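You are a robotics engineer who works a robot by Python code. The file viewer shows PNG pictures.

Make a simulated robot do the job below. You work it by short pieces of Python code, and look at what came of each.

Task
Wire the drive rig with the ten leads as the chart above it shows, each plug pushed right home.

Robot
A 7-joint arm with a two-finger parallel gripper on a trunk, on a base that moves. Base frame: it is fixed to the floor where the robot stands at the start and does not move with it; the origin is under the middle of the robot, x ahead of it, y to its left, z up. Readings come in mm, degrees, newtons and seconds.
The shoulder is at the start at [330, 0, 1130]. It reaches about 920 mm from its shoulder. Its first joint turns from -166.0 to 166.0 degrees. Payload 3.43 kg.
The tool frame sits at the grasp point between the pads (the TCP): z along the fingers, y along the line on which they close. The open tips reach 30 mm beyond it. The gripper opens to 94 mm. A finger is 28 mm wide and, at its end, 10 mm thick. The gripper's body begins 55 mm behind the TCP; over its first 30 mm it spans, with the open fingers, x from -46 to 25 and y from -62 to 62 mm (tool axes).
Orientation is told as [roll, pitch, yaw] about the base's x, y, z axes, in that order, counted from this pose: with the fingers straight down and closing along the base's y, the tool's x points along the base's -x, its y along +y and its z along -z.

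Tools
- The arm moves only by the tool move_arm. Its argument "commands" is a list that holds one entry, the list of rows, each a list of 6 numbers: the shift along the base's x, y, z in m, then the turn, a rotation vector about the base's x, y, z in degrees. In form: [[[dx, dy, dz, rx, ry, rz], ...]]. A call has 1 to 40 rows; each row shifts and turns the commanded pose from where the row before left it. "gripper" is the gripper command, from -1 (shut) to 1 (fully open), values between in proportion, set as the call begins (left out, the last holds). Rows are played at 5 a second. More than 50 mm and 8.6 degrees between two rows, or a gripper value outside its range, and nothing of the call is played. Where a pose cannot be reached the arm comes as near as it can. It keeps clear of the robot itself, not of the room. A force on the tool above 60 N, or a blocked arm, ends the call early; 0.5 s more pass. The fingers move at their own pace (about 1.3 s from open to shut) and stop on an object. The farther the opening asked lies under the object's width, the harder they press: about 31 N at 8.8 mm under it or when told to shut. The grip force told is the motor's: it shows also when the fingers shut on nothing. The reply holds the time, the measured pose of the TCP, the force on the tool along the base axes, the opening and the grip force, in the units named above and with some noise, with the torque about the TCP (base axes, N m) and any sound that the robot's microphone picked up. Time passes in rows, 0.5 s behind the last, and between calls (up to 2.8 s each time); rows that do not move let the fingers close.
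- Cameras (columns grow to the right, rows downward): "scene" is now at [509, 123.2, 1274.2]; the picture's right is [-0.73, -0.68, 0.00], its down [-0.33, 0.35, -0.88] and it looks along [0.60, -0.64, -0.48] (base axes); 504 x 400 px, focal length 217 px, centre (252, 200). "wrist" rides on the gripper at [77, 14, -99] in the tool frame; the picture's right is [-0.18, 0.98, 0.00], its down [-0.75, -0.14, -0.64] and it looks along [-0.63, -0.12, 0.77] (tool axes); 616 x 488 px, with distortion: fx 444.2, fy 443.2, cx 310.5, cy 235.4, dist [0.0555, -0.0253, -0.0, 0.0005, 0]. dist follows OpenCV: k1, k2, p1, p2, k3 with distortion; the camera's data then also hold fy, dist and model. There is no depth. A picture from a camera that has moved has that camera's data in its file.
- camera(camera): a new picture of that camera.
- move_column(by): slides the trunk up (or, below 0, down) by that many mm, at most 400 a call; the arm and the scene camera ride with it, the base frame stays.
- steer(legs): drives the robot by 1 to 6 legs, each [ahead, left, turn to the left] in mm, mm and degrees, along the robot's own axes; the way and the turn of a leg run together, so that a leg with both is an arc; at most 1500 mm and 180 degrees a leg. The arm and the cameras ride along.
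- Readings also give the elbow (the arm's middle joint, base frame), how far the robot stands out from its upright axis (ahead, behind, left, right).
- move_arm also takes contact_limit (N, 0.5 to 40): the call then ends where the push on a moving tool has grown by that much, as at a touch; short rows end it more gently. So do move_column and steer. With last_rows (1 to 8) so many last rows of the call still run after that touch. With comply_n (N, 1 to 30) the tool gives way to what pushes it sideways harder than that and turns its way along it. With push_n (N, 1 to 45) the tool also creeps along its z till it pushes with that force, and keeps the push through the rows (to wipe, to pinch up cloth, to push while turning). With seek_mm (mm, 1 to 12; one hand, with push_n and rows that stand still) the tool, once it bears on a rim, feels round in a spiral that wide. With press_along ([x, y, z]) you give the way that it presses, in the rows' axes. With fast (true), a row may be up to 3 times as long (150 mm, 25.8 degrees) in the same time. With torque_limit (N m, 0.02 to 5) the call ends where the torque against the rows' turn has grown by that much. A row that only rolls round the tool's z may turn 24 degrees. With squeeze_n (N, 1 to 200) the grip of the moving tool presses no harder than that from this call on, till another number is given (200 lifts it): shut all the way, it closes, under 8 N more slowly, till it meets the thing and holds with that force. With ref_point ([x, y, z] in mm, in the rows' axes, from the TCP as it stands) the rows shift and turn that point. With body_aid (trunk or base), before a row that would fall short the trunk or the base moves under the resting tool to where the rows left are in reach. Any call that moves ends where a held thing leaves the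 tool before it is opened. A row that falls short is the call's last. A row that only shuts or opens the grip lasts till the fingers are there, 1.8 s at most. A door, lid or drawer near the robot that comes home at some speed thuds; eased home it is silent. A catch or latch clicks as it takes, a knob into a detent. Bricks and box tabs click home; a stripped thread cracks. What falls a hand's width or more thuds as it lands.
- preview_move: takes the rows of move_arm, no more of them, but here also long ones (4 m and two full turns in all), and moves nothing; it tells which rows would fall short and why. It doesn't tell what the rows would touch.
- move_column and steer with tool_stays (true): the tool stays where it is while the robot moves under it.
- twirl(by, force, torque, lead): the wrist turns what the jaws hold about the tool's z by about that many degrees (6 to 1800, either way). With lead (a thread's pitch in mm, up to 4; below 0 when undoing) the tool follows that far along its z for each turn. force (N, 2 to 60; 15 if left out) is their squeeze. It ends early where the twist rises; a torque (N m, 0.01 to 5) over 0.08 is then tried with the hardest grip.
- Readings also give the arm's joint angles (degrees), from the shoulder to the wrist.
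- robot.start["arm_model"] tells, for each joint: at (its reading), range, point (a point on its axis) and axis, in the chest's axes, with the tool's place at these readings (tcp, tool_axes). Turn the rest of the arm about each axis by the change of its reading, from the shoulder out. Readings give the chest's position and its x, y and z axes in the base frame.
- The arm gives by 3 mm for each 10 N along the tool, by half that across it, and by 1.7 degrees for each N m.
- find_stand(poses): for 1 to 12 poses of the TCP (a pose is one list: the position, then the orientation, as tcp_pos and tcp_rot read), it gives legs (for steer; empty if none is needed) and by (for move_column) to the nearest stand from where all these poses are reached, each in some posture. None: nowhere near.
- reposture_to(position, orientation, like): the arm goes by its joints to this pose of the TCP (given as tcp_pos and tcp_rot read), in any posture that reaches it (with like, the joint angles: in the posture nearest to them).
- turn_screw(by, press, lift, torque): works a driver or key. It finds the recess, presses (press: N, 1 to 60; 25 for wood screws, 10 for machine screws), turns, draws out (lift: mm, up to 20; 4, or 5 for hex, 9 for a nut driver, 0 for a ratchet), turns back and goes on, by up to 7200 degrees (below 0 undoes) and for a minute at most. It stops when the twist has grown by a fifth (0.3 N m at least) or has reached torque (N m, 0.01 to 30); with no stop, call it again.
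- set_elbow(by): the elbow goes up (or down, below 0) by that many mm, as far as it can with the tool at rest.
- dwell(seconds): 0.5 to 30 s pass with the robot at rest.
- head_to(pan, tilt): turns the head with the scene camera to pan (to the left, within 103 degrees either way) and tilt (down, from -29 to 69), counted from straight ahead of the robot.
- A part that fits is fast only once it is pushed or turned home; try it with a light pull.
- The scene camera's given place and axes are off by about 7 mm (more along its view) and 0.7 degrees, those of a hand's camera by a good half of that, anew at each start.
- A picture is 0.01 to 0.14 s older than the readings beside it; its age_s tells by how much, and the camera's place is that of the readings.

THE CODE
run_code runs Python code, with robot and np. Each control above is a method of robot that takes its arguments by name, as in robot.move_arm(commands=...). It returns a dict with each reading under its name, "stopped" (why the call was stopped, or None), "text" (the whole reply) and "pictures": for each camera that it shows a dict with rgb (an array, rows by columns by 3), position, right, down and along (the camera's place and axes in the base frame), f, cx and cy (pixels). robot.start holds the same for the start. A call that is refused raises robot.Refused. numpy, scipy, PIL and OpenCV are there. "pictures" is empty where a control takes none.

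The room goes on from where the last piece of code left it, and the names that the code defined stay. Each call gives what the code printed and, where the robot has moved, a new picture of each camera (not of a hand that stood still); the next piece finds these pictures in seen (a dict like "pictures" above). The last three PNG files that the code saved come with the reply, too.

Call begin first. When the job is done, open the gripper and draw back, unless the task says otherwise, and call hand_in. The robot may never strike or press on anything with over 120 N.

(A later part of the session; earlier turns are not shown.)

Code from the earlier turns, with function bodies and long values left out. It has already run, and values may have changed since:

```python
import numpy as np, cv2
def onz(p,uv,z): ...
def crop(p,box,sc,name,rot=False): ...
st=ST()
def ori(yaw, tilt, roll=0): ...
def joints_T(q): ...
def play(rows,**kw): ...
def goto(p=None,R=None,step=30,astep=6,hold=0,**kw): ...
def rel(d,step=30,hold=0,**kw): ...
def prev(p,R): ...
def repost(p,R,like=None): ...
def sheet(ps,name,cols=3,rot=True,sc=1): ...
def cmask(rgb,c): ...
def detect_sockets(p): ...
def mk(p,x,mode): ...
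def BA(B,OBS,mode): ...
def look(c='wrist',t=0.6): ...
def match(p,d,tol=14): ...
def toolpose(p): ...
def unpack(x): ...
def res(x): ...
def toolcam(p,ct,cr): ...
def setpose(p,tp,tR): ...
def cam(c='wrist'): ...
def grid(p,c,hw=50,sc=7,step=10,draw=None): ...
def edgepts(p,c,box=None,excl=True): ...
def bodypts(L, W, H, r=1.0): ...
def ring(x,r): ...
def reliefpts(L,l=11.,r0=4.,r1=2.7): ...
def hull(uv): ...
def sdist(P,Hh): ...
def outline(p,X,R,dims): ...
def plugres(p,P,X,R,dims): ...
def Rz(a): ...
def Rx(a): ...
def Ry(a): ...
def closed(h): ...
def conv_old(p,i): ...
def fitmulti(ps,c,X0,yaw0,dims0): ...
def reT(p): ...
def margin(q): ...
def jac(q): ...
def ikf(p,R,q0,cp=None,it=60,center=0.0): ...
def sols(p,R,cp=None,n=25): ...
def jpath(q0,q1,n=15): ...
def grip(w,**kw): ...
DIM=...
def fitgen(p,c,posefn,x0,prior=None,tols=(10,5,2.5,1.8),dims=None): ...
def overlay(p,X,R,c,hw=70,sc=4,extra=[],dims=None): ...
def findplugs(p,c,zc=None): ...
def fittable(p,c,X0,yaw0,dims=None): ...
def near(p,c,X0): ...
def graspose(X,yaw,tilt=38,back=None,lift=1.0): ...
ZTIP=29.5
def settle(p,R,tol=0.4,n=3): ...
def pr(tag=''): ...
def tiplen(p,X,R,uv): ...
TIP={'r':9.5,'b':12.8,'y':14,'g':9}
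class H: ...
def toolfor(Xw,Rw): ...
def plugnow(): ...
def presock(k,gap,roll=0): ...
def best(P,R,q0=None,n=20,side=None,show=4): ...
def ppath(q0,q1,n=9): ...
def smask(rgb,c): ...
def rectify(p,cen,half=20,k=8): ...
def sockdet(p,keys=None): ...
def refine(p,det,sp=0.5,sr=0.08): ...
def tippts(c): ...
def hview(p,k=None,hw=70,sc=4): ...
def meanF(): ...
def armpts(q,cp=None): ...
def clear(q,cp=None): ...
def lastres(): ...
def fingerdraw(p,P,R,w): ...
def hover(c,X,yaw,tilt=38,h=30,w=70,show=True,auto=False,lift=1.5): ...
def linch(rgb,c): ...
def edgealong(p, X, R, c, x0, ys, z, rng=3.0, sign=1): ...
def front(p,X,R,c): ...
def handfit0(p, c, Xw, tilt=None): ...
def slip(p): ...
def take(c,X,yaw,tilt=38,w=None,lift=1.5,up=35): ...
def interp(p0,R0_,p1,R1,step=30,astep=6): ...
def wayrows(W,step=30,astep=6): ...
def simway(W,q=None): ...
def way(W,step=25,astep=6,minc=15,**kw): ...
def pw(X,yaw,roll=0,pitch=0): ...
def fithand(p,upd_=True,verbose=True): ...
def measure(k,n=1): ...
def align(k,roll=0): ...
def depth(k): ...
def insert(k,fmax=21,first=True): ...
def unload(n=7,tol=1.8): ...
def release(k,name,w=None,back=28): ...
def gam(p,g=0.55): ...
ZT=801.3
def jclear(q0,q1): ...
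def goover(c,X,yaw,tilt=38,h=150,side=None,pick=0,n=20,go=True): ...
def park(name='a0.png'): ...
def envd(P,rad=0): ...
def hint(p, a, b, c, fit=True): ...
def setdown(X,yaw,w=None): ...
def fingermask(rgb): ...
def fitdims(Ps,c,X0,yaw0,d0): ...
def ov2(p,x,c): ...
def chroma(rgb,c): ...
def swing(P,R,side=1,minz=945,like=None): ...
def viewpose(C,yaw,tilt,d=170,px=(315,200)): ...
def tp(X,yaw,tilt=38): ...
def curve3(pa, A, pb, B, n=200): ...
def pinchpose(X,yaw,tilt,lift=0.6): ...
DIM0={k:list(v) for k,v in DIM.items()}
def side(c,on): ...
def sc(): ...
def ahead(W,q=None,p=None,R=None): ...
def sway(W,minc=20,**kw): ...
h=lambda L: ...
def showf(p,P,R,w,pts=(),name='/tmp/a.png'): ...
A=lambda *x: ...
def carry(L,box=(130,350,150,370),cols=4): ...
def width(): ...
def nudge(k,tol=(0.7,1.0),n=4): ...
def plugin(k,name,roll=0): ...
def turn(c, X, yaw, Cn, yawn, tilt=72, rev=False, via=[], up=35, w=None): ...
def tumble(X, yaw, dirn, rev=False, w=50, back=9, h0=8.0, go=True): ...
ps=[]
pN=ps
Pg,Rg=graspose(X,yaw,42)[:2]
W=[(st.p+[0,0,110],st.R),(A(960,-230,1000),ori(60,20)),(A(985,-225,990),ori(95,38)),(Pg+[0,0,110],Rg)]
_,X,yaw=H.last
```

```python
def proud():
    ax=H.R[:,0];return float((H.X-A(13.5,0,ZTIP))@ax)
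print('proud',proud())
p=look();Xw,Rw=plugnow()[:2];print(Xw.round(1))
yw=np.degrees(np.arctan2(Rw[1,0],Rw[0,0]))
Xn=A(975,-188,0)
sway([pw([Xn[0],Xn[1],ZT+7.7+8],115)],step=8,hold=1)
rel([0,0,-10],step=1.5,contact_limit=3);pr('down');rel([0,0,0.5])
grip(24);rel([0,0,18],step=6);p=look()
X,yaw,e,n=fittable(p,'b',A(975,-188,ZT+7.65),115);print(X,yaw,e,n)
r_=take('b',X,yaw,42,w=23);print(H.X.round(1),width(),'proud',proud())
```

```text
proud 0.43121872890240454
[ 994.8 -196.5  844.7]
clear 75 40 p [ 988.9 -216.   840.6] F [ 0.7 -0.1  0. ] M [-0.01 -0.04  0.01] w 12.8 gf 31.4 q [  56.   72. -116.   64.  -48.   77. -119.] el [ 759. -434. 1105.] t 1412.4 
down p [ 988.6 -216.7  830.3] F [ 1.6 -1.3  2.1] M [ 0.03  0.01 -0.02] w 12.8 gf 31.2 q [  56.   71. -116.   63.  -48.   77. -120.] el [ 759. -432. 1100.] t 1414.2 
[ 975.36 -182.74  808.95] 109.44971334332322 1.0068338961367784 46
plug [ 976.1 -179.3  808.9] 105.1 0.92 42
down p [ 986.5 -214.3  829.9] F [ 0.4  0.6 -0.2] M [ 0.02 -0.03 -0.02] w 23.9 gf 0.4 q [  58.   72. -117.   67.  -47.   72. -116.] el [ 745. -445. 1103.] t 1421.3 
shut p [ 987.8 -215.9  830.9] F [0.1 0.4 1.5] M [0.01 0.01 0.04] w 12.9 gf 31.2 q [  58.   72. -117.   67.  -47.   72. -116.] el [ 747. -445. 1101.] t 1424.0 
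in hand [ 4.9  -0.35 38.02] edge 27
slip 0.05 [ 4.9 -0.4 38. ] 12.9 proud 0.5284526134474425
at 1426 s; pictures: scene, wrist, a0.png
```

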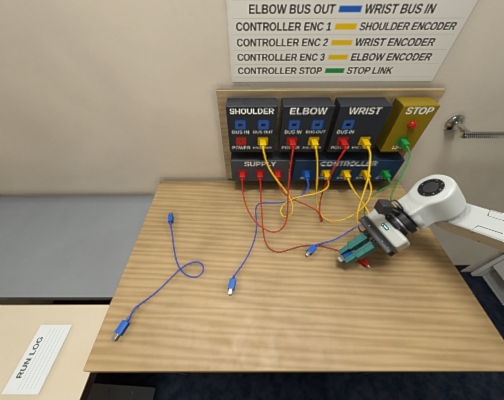

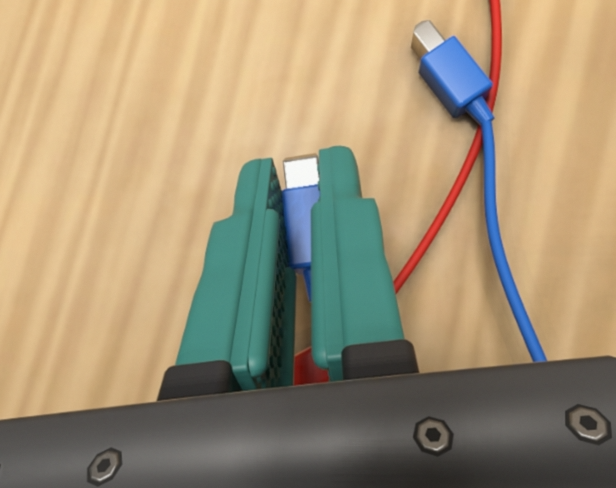

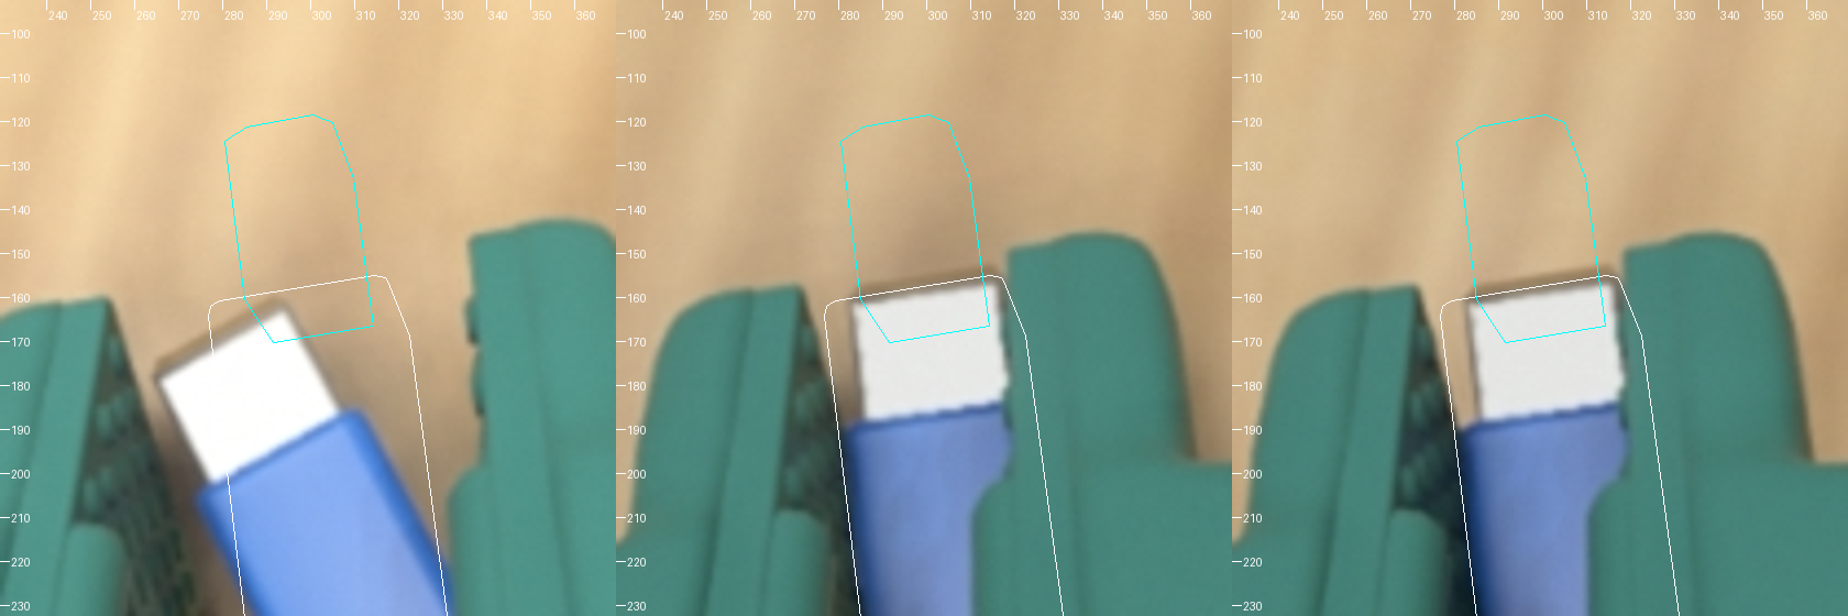

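```python
H.X=H.X-H.R[:,0]*10
sway([pw([935,-190,845],130),pw([905,-185,840],140),pw([935,-205,ZT+7.7+8],133)],step=10,astep=4,hold=1)
rel([0,0,-10],step=1.5,contact_limit=3);pr('down');rel([0,0,0.5])
grip(34);rel([0,0,25],step=6);rel([0,0,25],step=12,gripper=1,hold=3);p=look()
```

```text
clear 108 70 p [ 948.6 -207.5  866.9] F [ 0.4 -0.   0.7] M [-0.01 -0.03 -0.01] w 12.9 gf 30.8 q [  56.   77. -117.   72.  -50.   83. -124.] el [ 764. -443. 1130.] t 1427.8 
clear 105 64 p [ 922.3 -198.2  860.7] F [ 0.5 -0.9  0.1] M [-0.01  0.02  0.02] w 12.9 gf 30.4 q [  54.   78. -119.   75.  -52.   84. -128.] el [ 772. -440. 1136.] t 1429.1 
clear 82 42 p [ 949.8 -218.8  841.2] F [-0.1 -0.8  0.3] M [-0.01  0.01  0.  ] w 12.9 gf 30.7 q [  54.   75. -119.   66.  -50.   85. -130.] el [ 772. -433. 1117.] t 1430.6 
down p [ 949.4 -219.7  831.1] F [ 0.   0.  -0.6] M [-0.02  0.02 -0.02] w 12.9 gf 30.9 q [  53.   74. -120.   64.  -51.   85. -131.] el [ 770. -431. 1112.] t 1432.3
at 1437 s; pictures: scene, wrist
```

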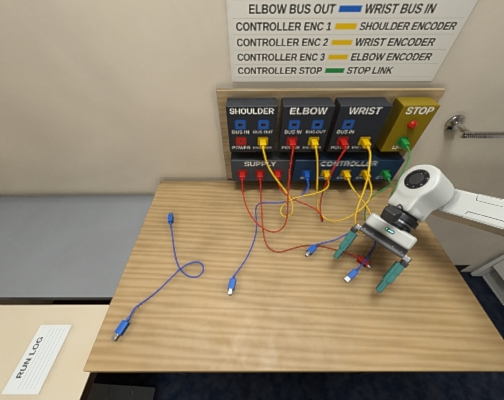

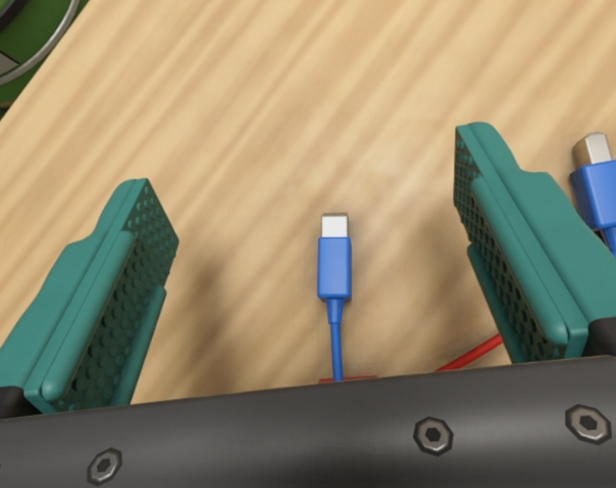

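```python
X,yaw=hint(p,(334,298),(335,238),'b')
t=onz(p,[(335,213)],ZT+7.65+2)[0];print('tip',(t-X)@(Rz(yaw)@[1,0,0]))
r_=hover('b',X,yaw,42,h=35,w=44,show=False)
_,X,yaw=H.last
r_=take('b',X,yaw,42,w=23);print(H.X.round(1),width(),'proud',proud())
```

```text
hint [ 944.8 -208.4  808.9] 124.4 25.5
fit [ 944.3 -208.8  808.9] 125.2 0.5 218
tip 11.096338293601832
plug [ 943.2 -208.5  808.9] 125.3 0.72 235
plug [ 944.9 -209.4  808.9] 124.4 0.71 212
down p [ 966.5 -235.7  831.9] F [ 1.  -0.1  0.3] M [0.04 0.01 0.01] w 23.4 gf 0.1 q [  55.   74. -119.   63.  -48.   83. -128.] el [ 763. -434. 1109.] t 1442.7 
shut p [ 964.  -236.4  831.6] F [ 1.2 -0.2 -0.2] M [0.01 0.01 0.  ] w 12.8 gf 31.4 q [  55.   74. -119.   63.  -48.   83. -128.] el [ 760. -436. 1109.] t 1444.8 
in hand [ 2.83 -0.35 37.86] edge 85
slip 0.0 [ 2.8 -0.3 37.9] 12.8 proud -0.904137139693012
at 1447 s; pictures: scene, wrist, a0.png
```

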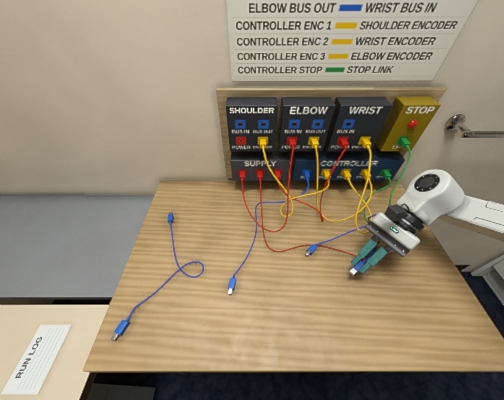

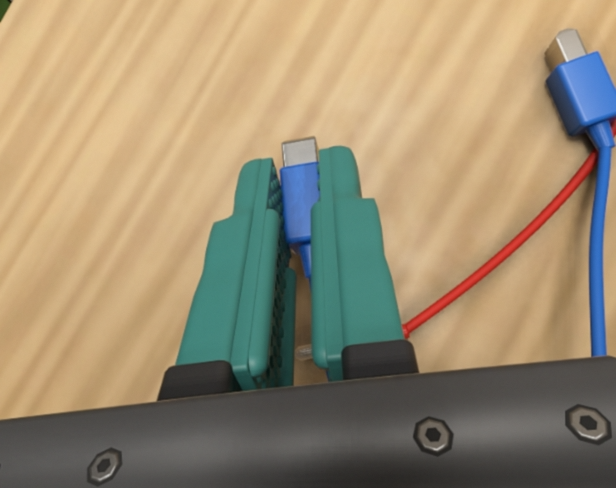

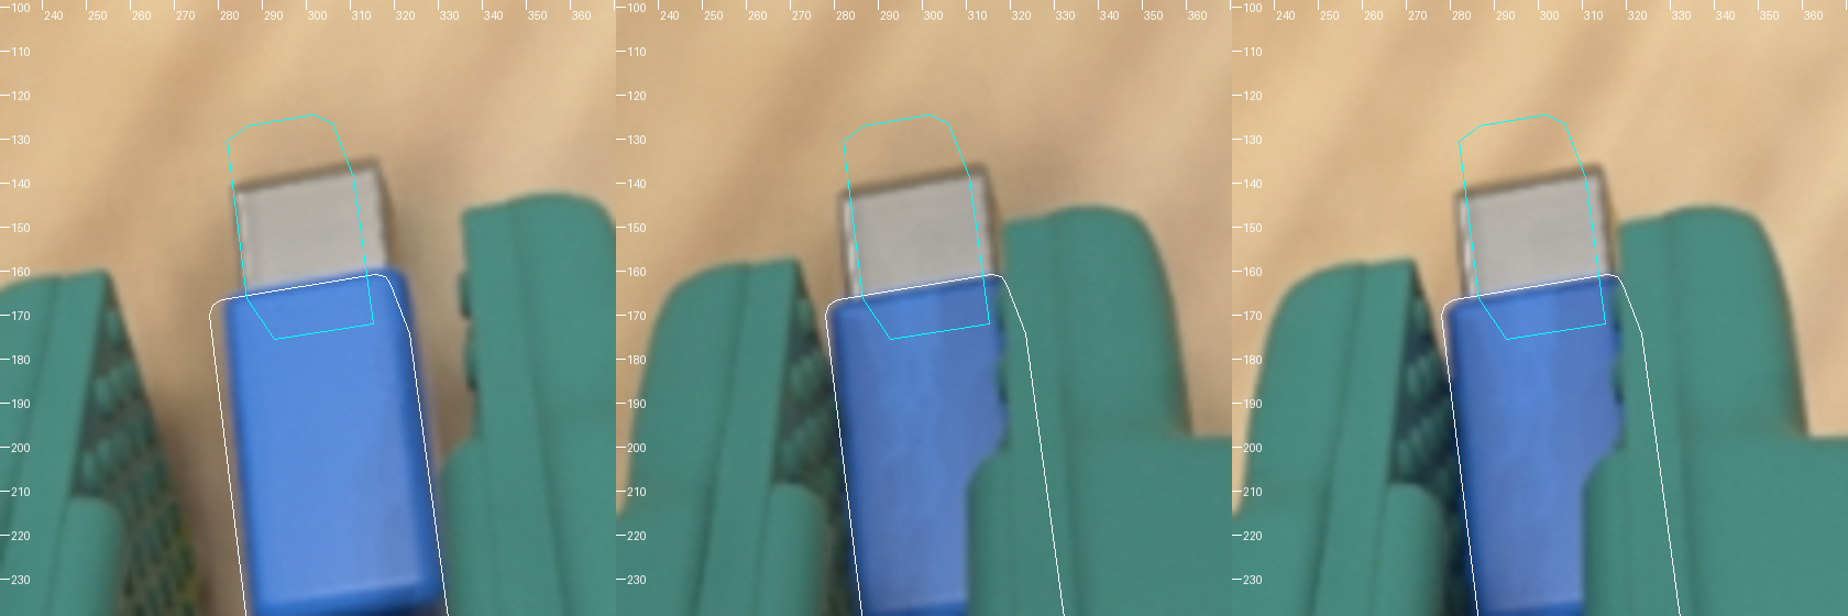

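```python
TIP['b']=11.3
graspose0=graspose
BACK=[None]
def graspose(X,yaw,tilt=38,back=None,lift=1.0):
    return graspose0(X,yaw,tilt,back=BACK[0] if back is None else back,lift=lift)
rel([0,0,-28],step=8);rel([0,0,-9],step=1.5,contact_limit=3);pr('down');rel([0,0,0.5])
grip(23);p=look()
Xw,Rw=plugnow()[:2];Xw[2]=ZT+7.65;yw=np.degrees(np.arctan2(Rw[1,0],Rw[0,0]))
X,yaw,e,n=fittable(p,'b',Xw,yw);print(Xw.round(1),X.round(1),yaw,e,n)
rel(-(Rz(yaw)@[1,0,0])*4.5,step=2,hold=1)
p1=look();X,yaw,e,n=fittable(p1,'b',X,yaw);print(X.round(1),yaw,e,n)
grip(0);rel([0,0,0],hold=1);pr('shut');p2=look()
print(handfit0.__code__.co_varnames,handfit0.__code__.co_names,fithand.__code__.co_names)
handfit0(p2,'b',X);print('proud',proud())
sheet([hview(q) for q in (p,p1,p2)],'/tmp/a.png',cols=3,rot=False)
```

```text
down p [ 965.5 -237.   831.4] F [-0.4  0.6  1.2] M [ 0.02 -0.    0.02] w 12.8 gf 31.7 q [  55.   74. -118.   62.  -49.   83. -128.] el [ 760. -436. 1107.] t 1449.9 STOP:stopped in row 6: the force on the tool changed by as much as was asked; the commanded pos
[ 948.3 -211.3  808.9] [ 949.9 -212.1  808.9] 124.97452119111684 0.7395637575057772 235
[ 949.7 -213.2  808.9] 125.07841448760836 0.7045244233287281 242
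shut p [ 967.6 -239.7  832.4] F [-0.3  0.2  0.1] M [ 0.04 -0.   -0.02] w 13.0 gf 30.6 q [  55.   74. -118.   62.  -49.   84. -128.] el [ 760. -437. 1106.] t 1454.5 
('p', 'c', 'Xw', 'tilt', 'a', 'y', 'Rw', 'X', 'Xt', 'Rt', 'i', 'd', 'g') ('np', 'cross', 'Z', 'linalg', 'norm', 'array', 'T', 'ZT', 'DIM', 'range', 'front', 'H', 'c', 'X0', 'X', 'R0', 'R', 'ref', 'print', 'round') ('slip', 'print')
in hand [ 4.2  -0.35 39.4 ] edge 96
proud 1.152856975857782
at 1455 s; pictures: scene, wrist, a.png
```

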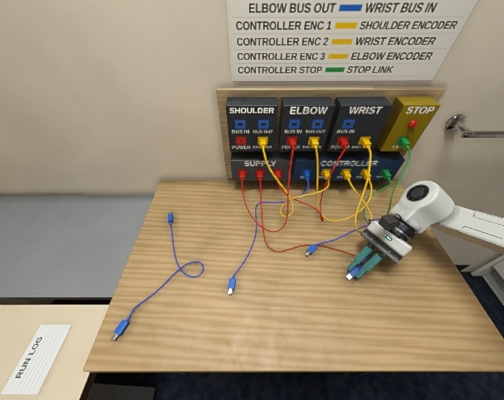

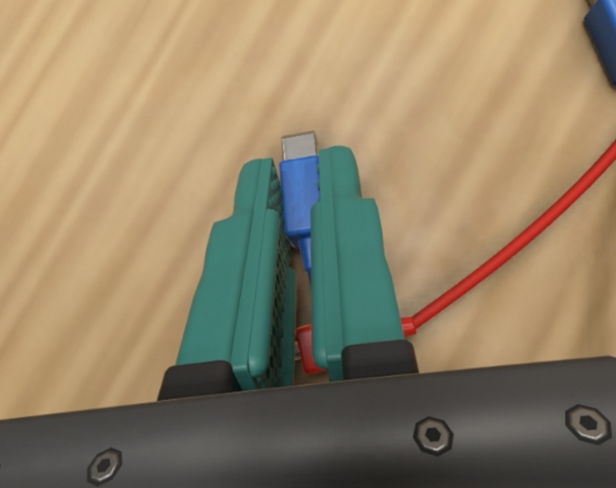

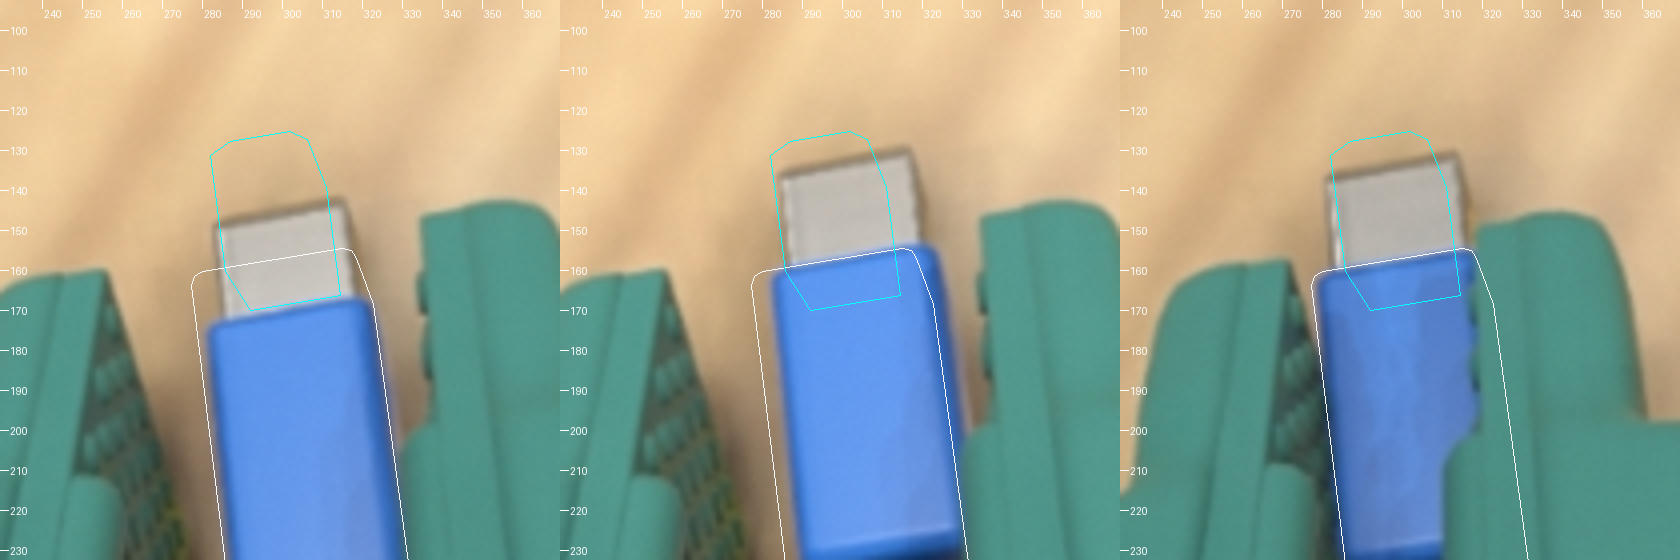

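```python
def regrip(shift):
    c=H.c;grip(DIM[c][1]+9);p=look()
    Xw,Rw=plugnow()[:2];Xw[2]=ZT+DIM[c][2]/2;yw=np.degrees(np.arctan2(Rw[1,0],Rw[0,0]))
    X,yaw,e,n=fittable(p,c,Xw,yw);ex=Rz(yaw)@[1,0,0];sl=(X-Xw)@ex;print('slid',round(sl,1),round(yaw-yw,1),e,n)
    rel(-ex*(shift-sl),step=2,hold=1)
    p1=look();X,yaw,e,n=fittable(p1,c,X,yaw)
    grip(0);rel([0,0,0],hold=1);p2=look();handfit0(p2,c,X);print('proud',proud(),width())
    sheet([hview(q) for q in (p,p1,p2)],'/tmp/a.png',cols=3,rot=False)
regrip(2.8)
```

```text
slid -0.2 0.1 0.8606477424090959 248
in hand [ 6.13 -0.35 40.13] edge 93
proud 2.9833362768041756 13.0
at 1460 s; pictures: scene, wrist, a.png
```

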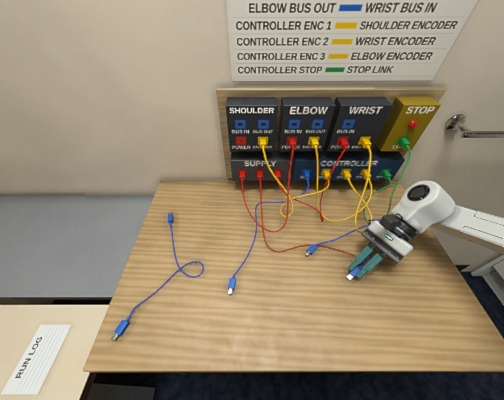

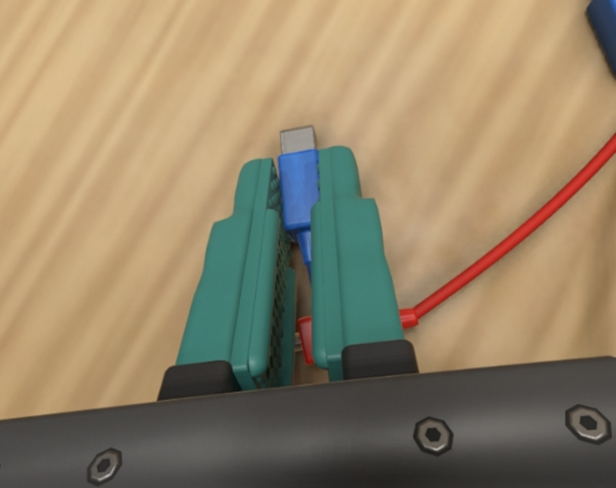

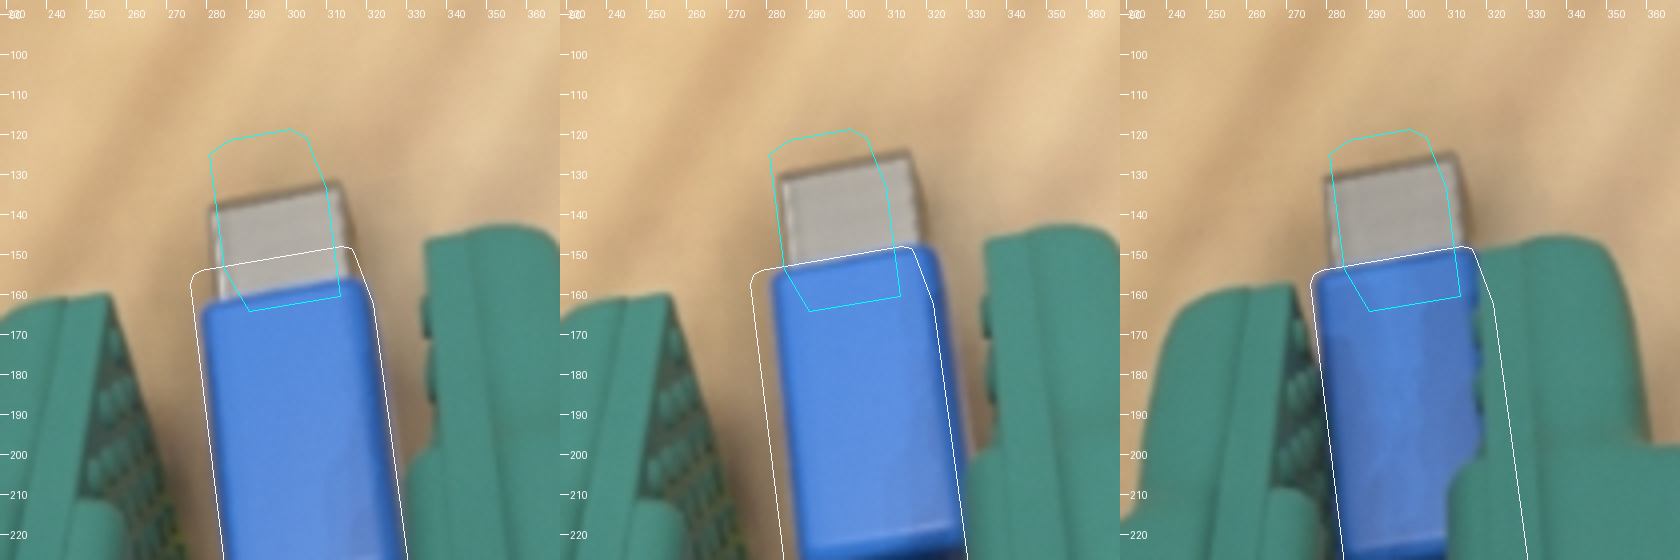

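```python
L=[([955,-215,900],120),([1000,-205,990],90,0,-15),([1050,-200,1035],55,0,-30),([1100,-210,1055],25,0,-32),([1150,-218,1058],3,0,-12),([1190,-218,1055],0)]
simway([pw(*a) for a in L]+[presock('WI',-11)])
```

```text
sim [ 972. -244.  922.] [  60.   81. -114.   73.  -45.   83. -118.] clear [93. 55.] err 0.0
  sim [1000. -244. 1003.] [  72.   78. -106.   84.  -33.   69.  -99.] clear [139. 123.] err 0.0
  sim [1027. -233. 1037.] [  86.   67. -105.  103.  -35.   32.  -86.] clear [171. 152.] err 0.0
  sim [1063. -227. 1056.] [  82.   77. -115.  116.  -40.  -17.  -70.] clear [173. 172.] err 0.0
  sim [1112. -220. 1073.] [  60.  108. -123.  123.    6.  -47.  -65.] clear [199. 168.] err 0.0
  sim [1156. -218. 1077.] [  52.  115. -123.  115.   34.  -40.  -76.] clear [202. 116.] err 0.0
  sim [1214. -218. 1075.] [  44.  114. -127.  103.   40.  -33.  -80.] clear [152.  58.] err 0.0
   every row is in reach
at 1460 s; pictures: scene, wrist
```

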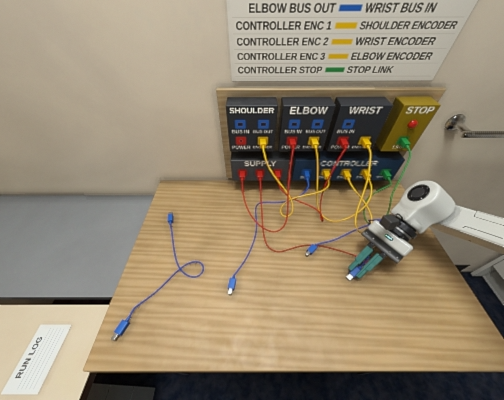

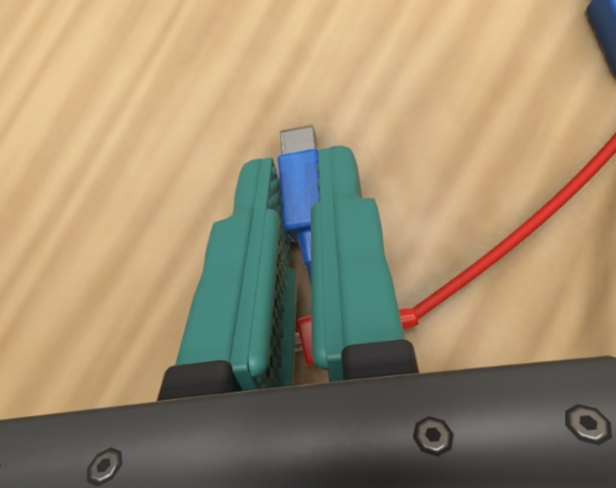

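```python
def carry(L,box=(130,350,150,370),cols=4,sc_=2.1,**kw):
    S=[]
    for a in L:
        ok=sway([pw(*a)],step=20,astep=5,**kw)
        S.append(cam('scene')['rgb'][box[0]:box[1],box[2]:box[3]])
        if not ok or st.r['stopped']: ok=False;break
    sheet(S,'/tmp/a.png',cols=min(cols,len(S)),rot=False,sc=sc_)
    return ok
rel([0,0,30],step=10)
print(carry(L[:4],box=(120,300,270,450),cols=2,sc_=4,contact_limit=4))
```

```text
clear 133 117 p [ 971.5 -243.1  922.9] F [ 0.3  0.2 -0.7] M [ 0.01  0.03 -0.02] w 13.0 gf 31.2 q [  60.   81. -113.   73.  -46.   83. -118.] el [ 744. -469. 1157.] t 1463.9 
clear 181 148 p [1001.6 -244.9 1001. ] F [-0.   0.1 -1. ] M [ 0.01  0.01 -0.03] w 13.0 gf 30.9 q [  72.   78. -106.   82.  -34.   69. -100.] el [ 680. -496. 1143.] t 1467.9 
clear 171 172 p [1026.8 -232.4 1037.7] F [ 0.6 -0.6 -0.2] M [0.   0.02 0.  ] w 13.0 gf 31.2 q [  86.   66. -104.  103.  -37.   32.  -85.] el [ 594. -501. 1078.] t 1470.2 
clear 182 177 p [1063.3 -227.4 1056.1] F [ 0.6  0.7 -0.2] M [ 0.03 -0.01 -0.02] w 13.0 gf 30.8 q [  82.   76. -114.  116.  -38.  -16.  -72.] el [ 619. -517. 1130.] t 1472.3 
True
at 1472 s; pictures: scene, wrist, a.png
```

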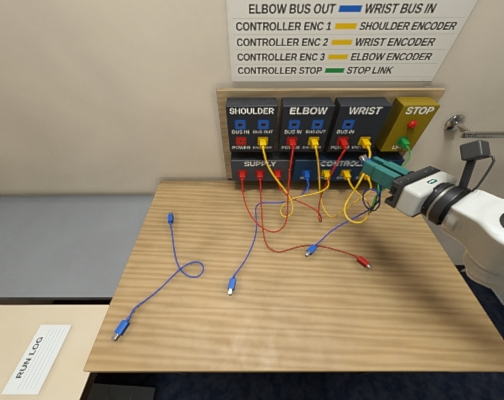

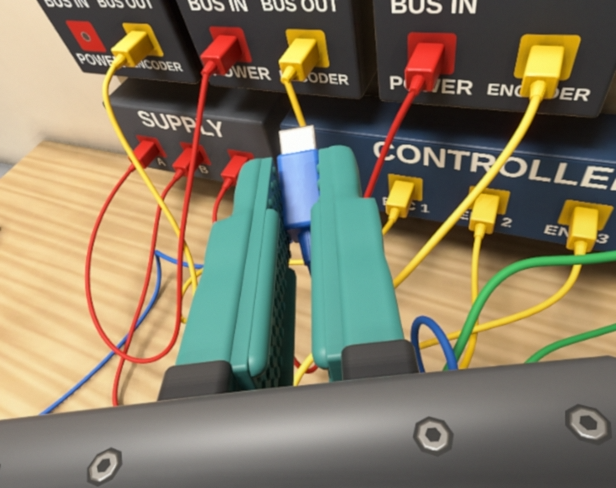

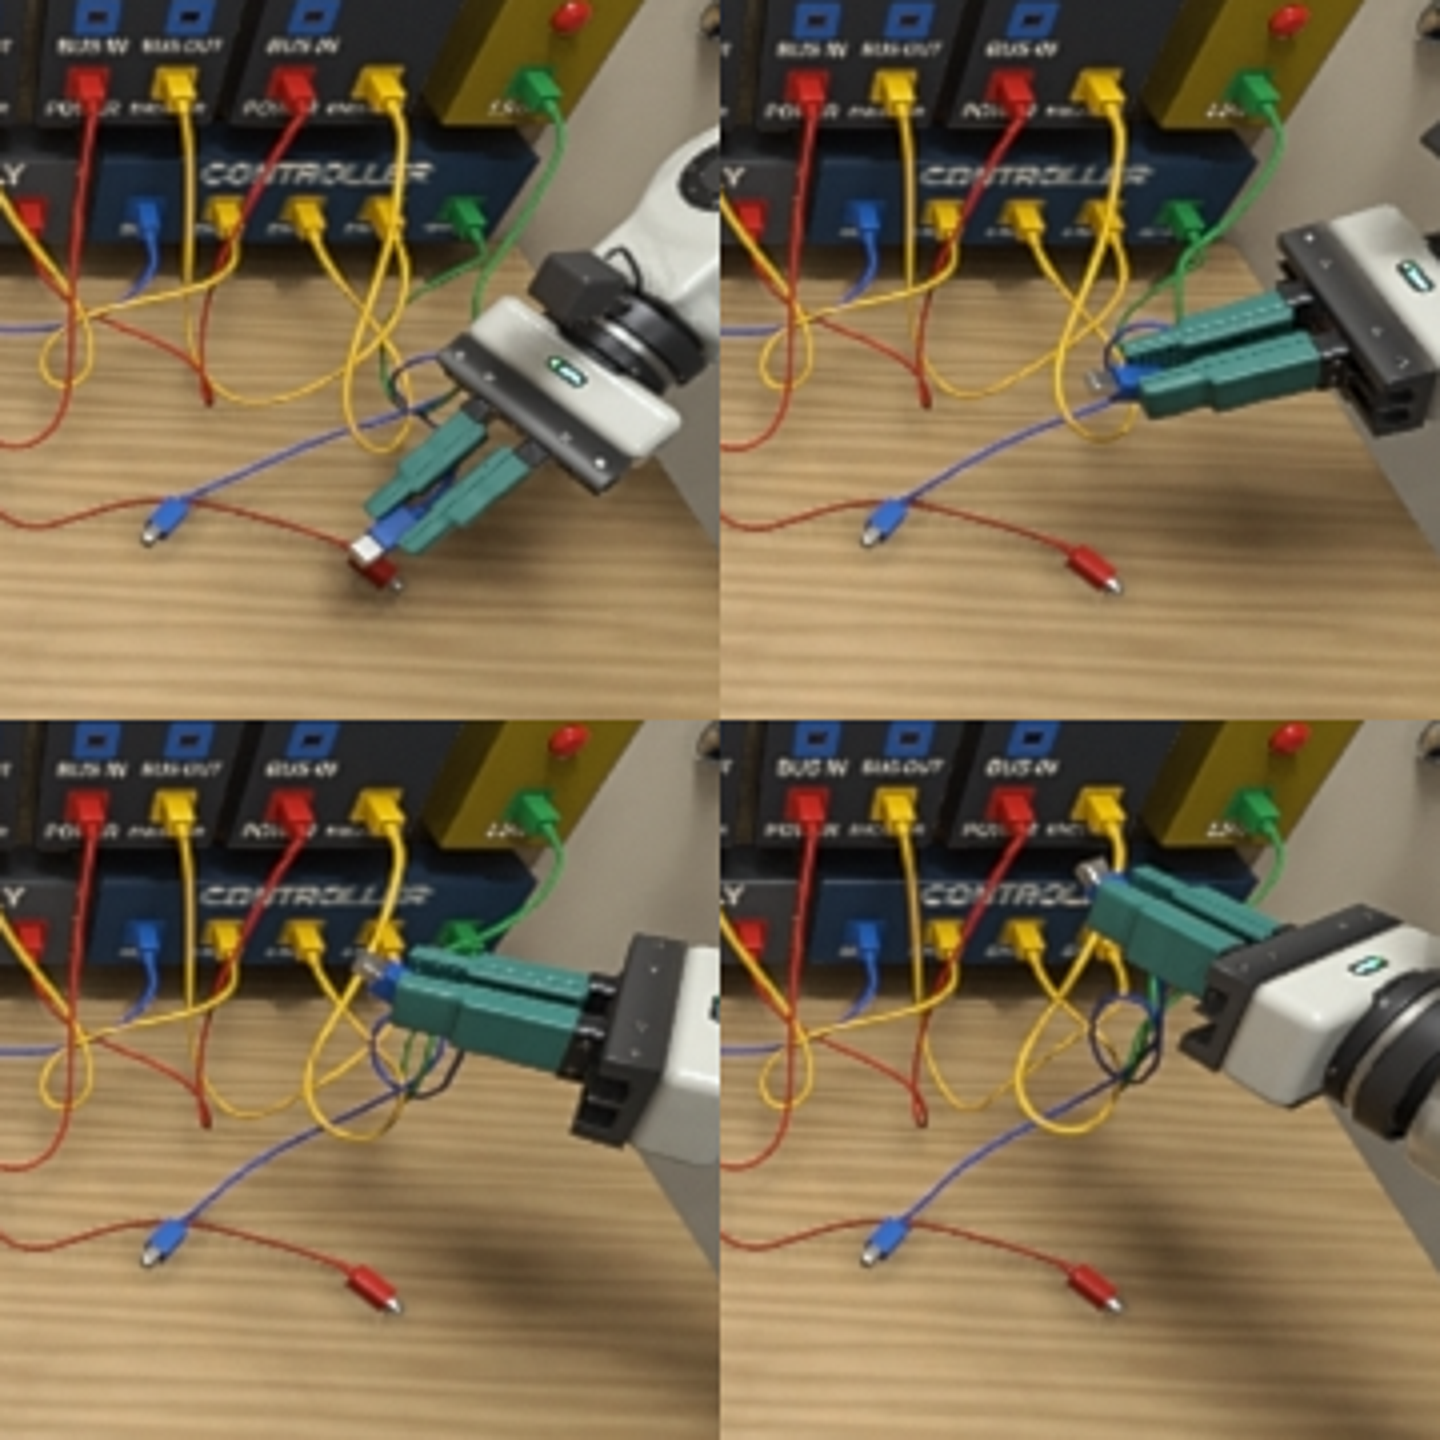

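```python
ok=carry(L[4:],box=(120,300,270,450),cols=2,sc_=4,contact_limit=4)
if ok:
    print(align('WI',0));p,d,_=measure('WI');crop(p,(250,80,350,170),10,'/tmp/b.png')
```

```text
clear 261 168 p [1111.7 -218.6 1071.5] F [-0.  -0.8 -1. ] M [0.   0.   0.01] w 13.0 gf 31.1 q [  60.  107. -123.  124.    7.  -47.  -66.] el [ 737. -465. 1319.] t 1474.9 
clear 203 117 p [1154.8 -219.3 1080.7] F [ 0.2  0.3 -2.1] M [-0.04  0.   -0.02] w 13.0 gf 30.9 q [  54.  110. -117.  116.   37.  -44.  -84.] el [ 771. -434. 1344.] t 1477.3 
clear 169 80 p [1192.  -218.8 1072.2] F [-0.9 -0.7 -0.5] M [-0.02  0.03 -0.01] w 13.0 gf 30.8 q [  50.  108. -118.  108.   39.  -42.  -87.] el [ 789. -417. 1331.] t 1478.8 
slip 0.1 seen {'EO': [0.7, -0.9], 'WI': [0.4, -0.8]} corr [ 0.2  -0.35  0.37] tip-sock [-11.59  -1.22  -1.84] ypr [ 0.2 -0.2 -0.2]
slip 0.05 seen {'EO': [-0.2, 0.6], 'WI': [0.3, 0.5]} corr [-0.3  -0.31  0.08] tip-sock [-9.73 -0.   -0.12] ypr [-0.  -0.   0.2]
slip 0.05 seen {'EO': [-0.4, 0.1], 'WI': [-0.5, -0.0]} corr [ 0.07  0.44 -0.17] tip-sock [-8.14  0.31  0.11] ypr [-0.1  0.1  0.2]
clear [167.  77.] [-0.43 -0.23 -0.77]
True
slip 0.05 seen {'EO': [-0.6, 0.6], 'WI': [-0.5, 0.3]} corr [-0.05  0.44 -0.29] tip-sock [-8.16  0.29  0.16] ypr [-0.1 -0.   0.2]
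at 1483 s; pictures: scene, wrist, a.png, a0.png, b.png
```

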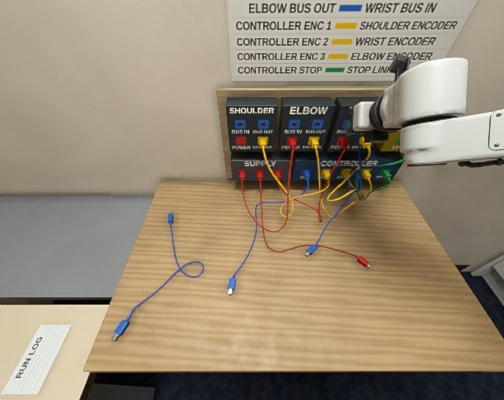

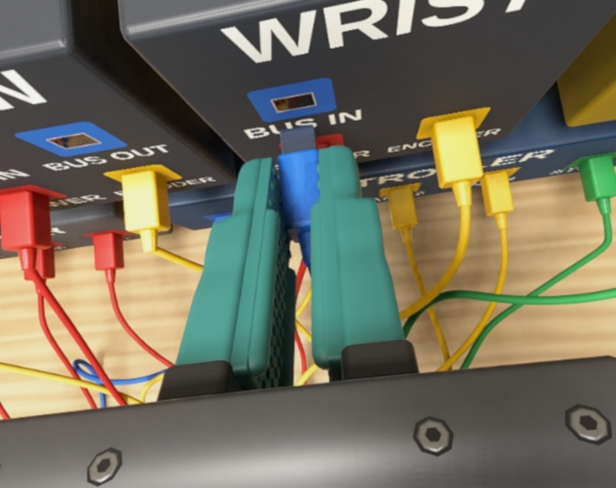

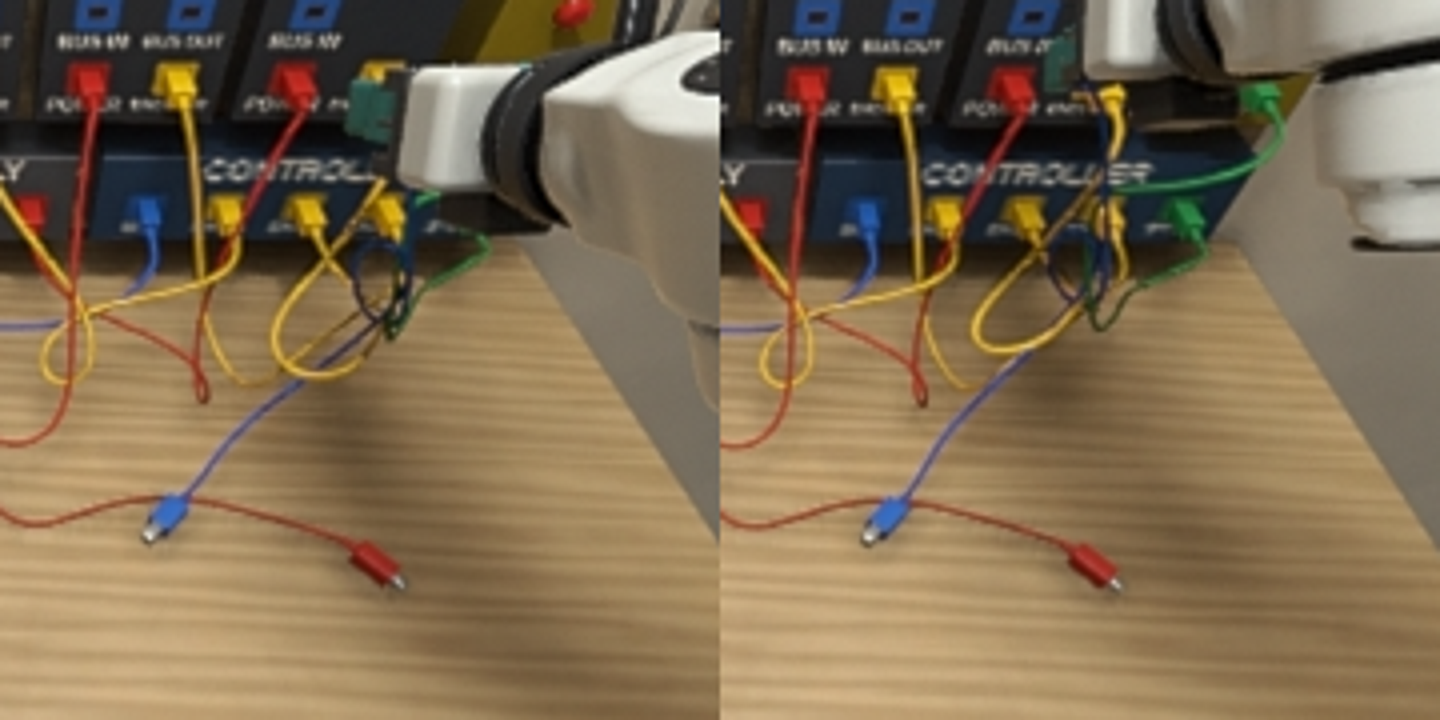

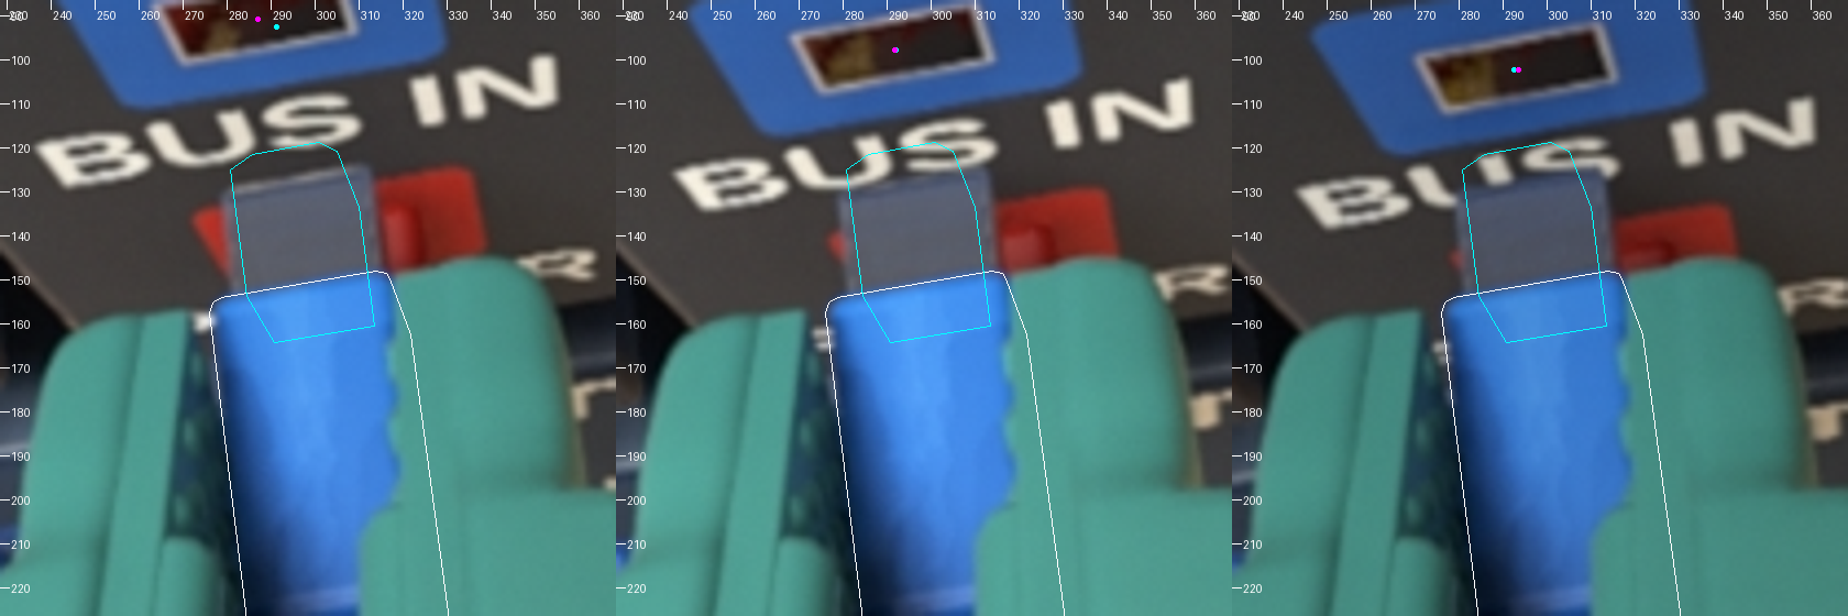

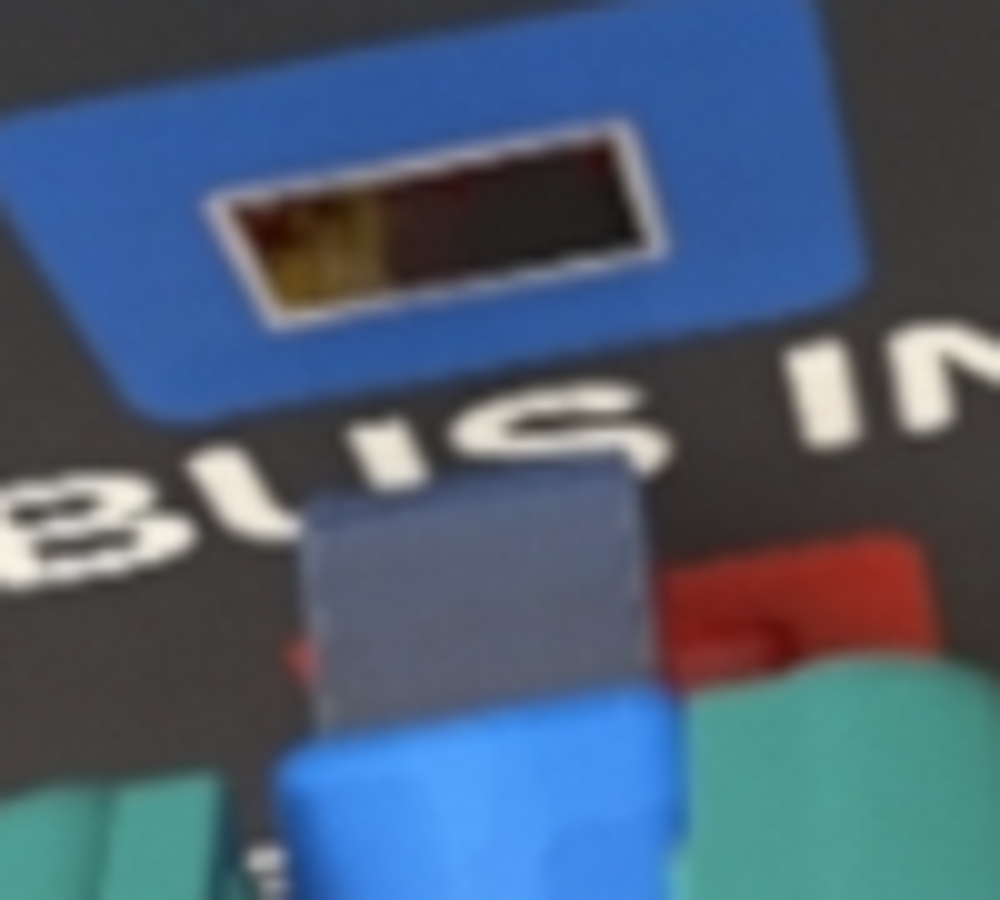

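```python
res_=insert('WI');print(res_)
if res_=='home': release('WI','B2')
else: p=look();print(meanF());crop(p,(250,100,350,190),10,'/tmp/b.png')
```

```text
[-1.3  2.4  0.2] [-0.2  0.2 -0.7]  
   [0.8 1.9 1.2] [-2.2 -0.2  0.6]  
   [1.  1.7 1.4] [-5.5 -0.4 -0.4]  
   [-1.6  0.9  0.4] [-9.4 -0.5  1.1]  
rim
[-9.22 -0.38  1.45]
at 1489 s; pictures: scene, wrist, b.png
```

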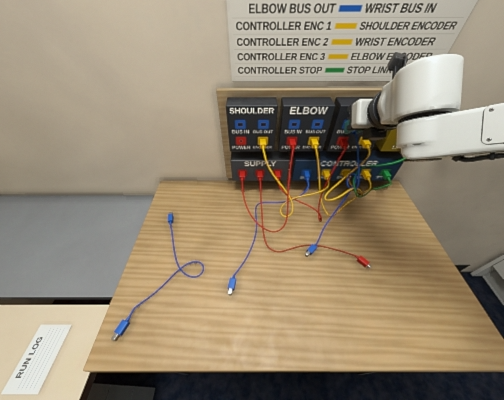

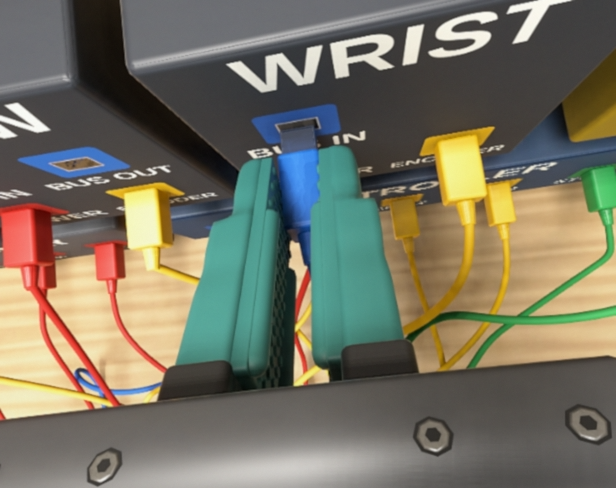

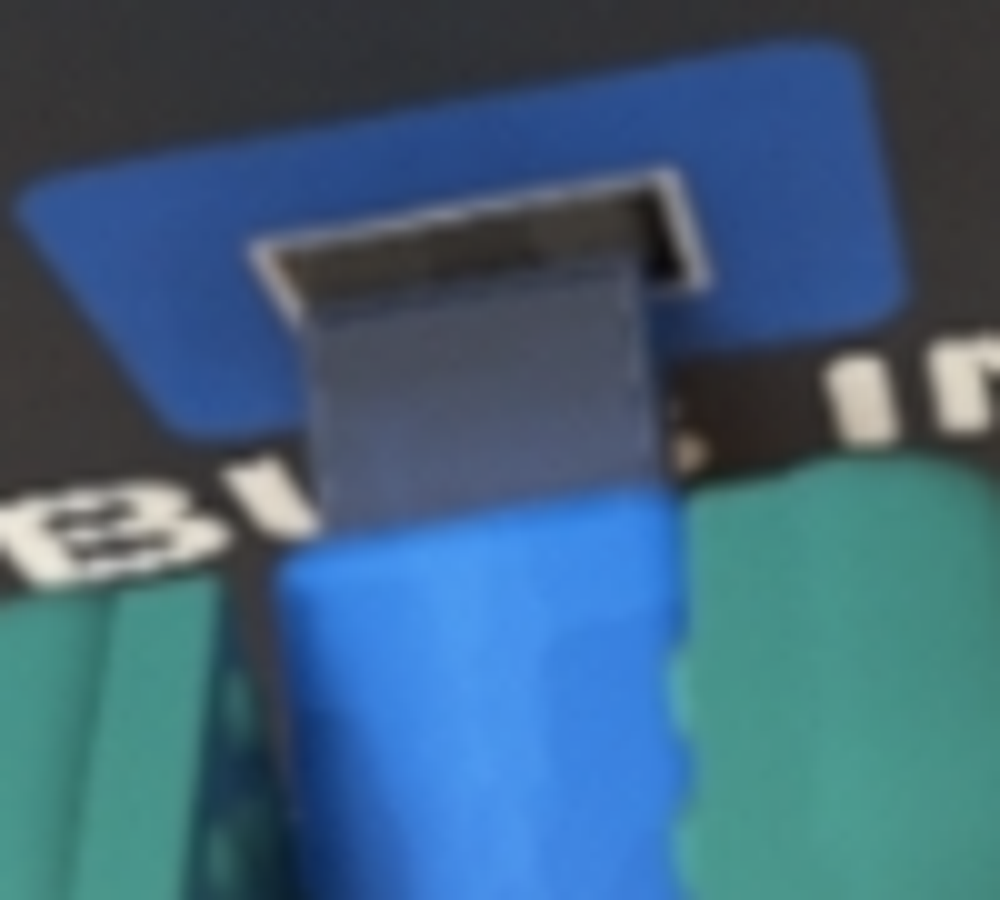

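```python
import inspect
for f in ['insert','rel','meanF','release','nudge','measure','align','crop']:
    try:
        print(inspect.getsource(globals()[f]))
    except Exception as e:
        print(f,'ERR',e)
pr()
```

```text
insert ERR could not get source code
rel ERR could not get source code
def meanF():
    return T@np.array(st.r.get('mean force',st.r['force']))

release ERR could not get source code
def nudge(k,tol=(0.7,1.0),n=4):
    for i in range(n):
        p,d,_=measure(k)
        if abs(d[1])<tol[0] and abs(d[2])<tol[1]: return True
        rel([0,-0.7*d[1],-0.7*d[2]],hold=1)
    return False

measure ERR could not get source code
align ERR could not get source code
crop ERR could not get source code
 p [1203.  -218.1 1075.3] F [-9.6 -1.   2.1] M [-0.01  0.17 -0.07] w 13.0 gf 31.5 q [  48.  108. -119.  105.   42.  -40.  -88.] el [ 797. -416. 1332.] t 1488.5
at 1489 s; pictures: none, as the robot has not moved
```

```python
rel([-1.0,0,0],hold=2); pr()
p=look('wrist')
from PIL import Image
im=Image.fromarray(p['rgb'][90:200,240:360]).resize((960,880),Image.BICUBIC); im.save('z.png')
```

```text
 p [1203.  -218.1 1075.3] F [-9.7 -0.3  0.8] M [-0.03  0.14 -0.03] w 13.0 gf 30.8 q [  48.  108. -119.  105.   42.  -40.  -88.] el [ 797. -416. 1332.] t 1489.2
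at 1490 s; pictures: scene, wrist, z.png
```

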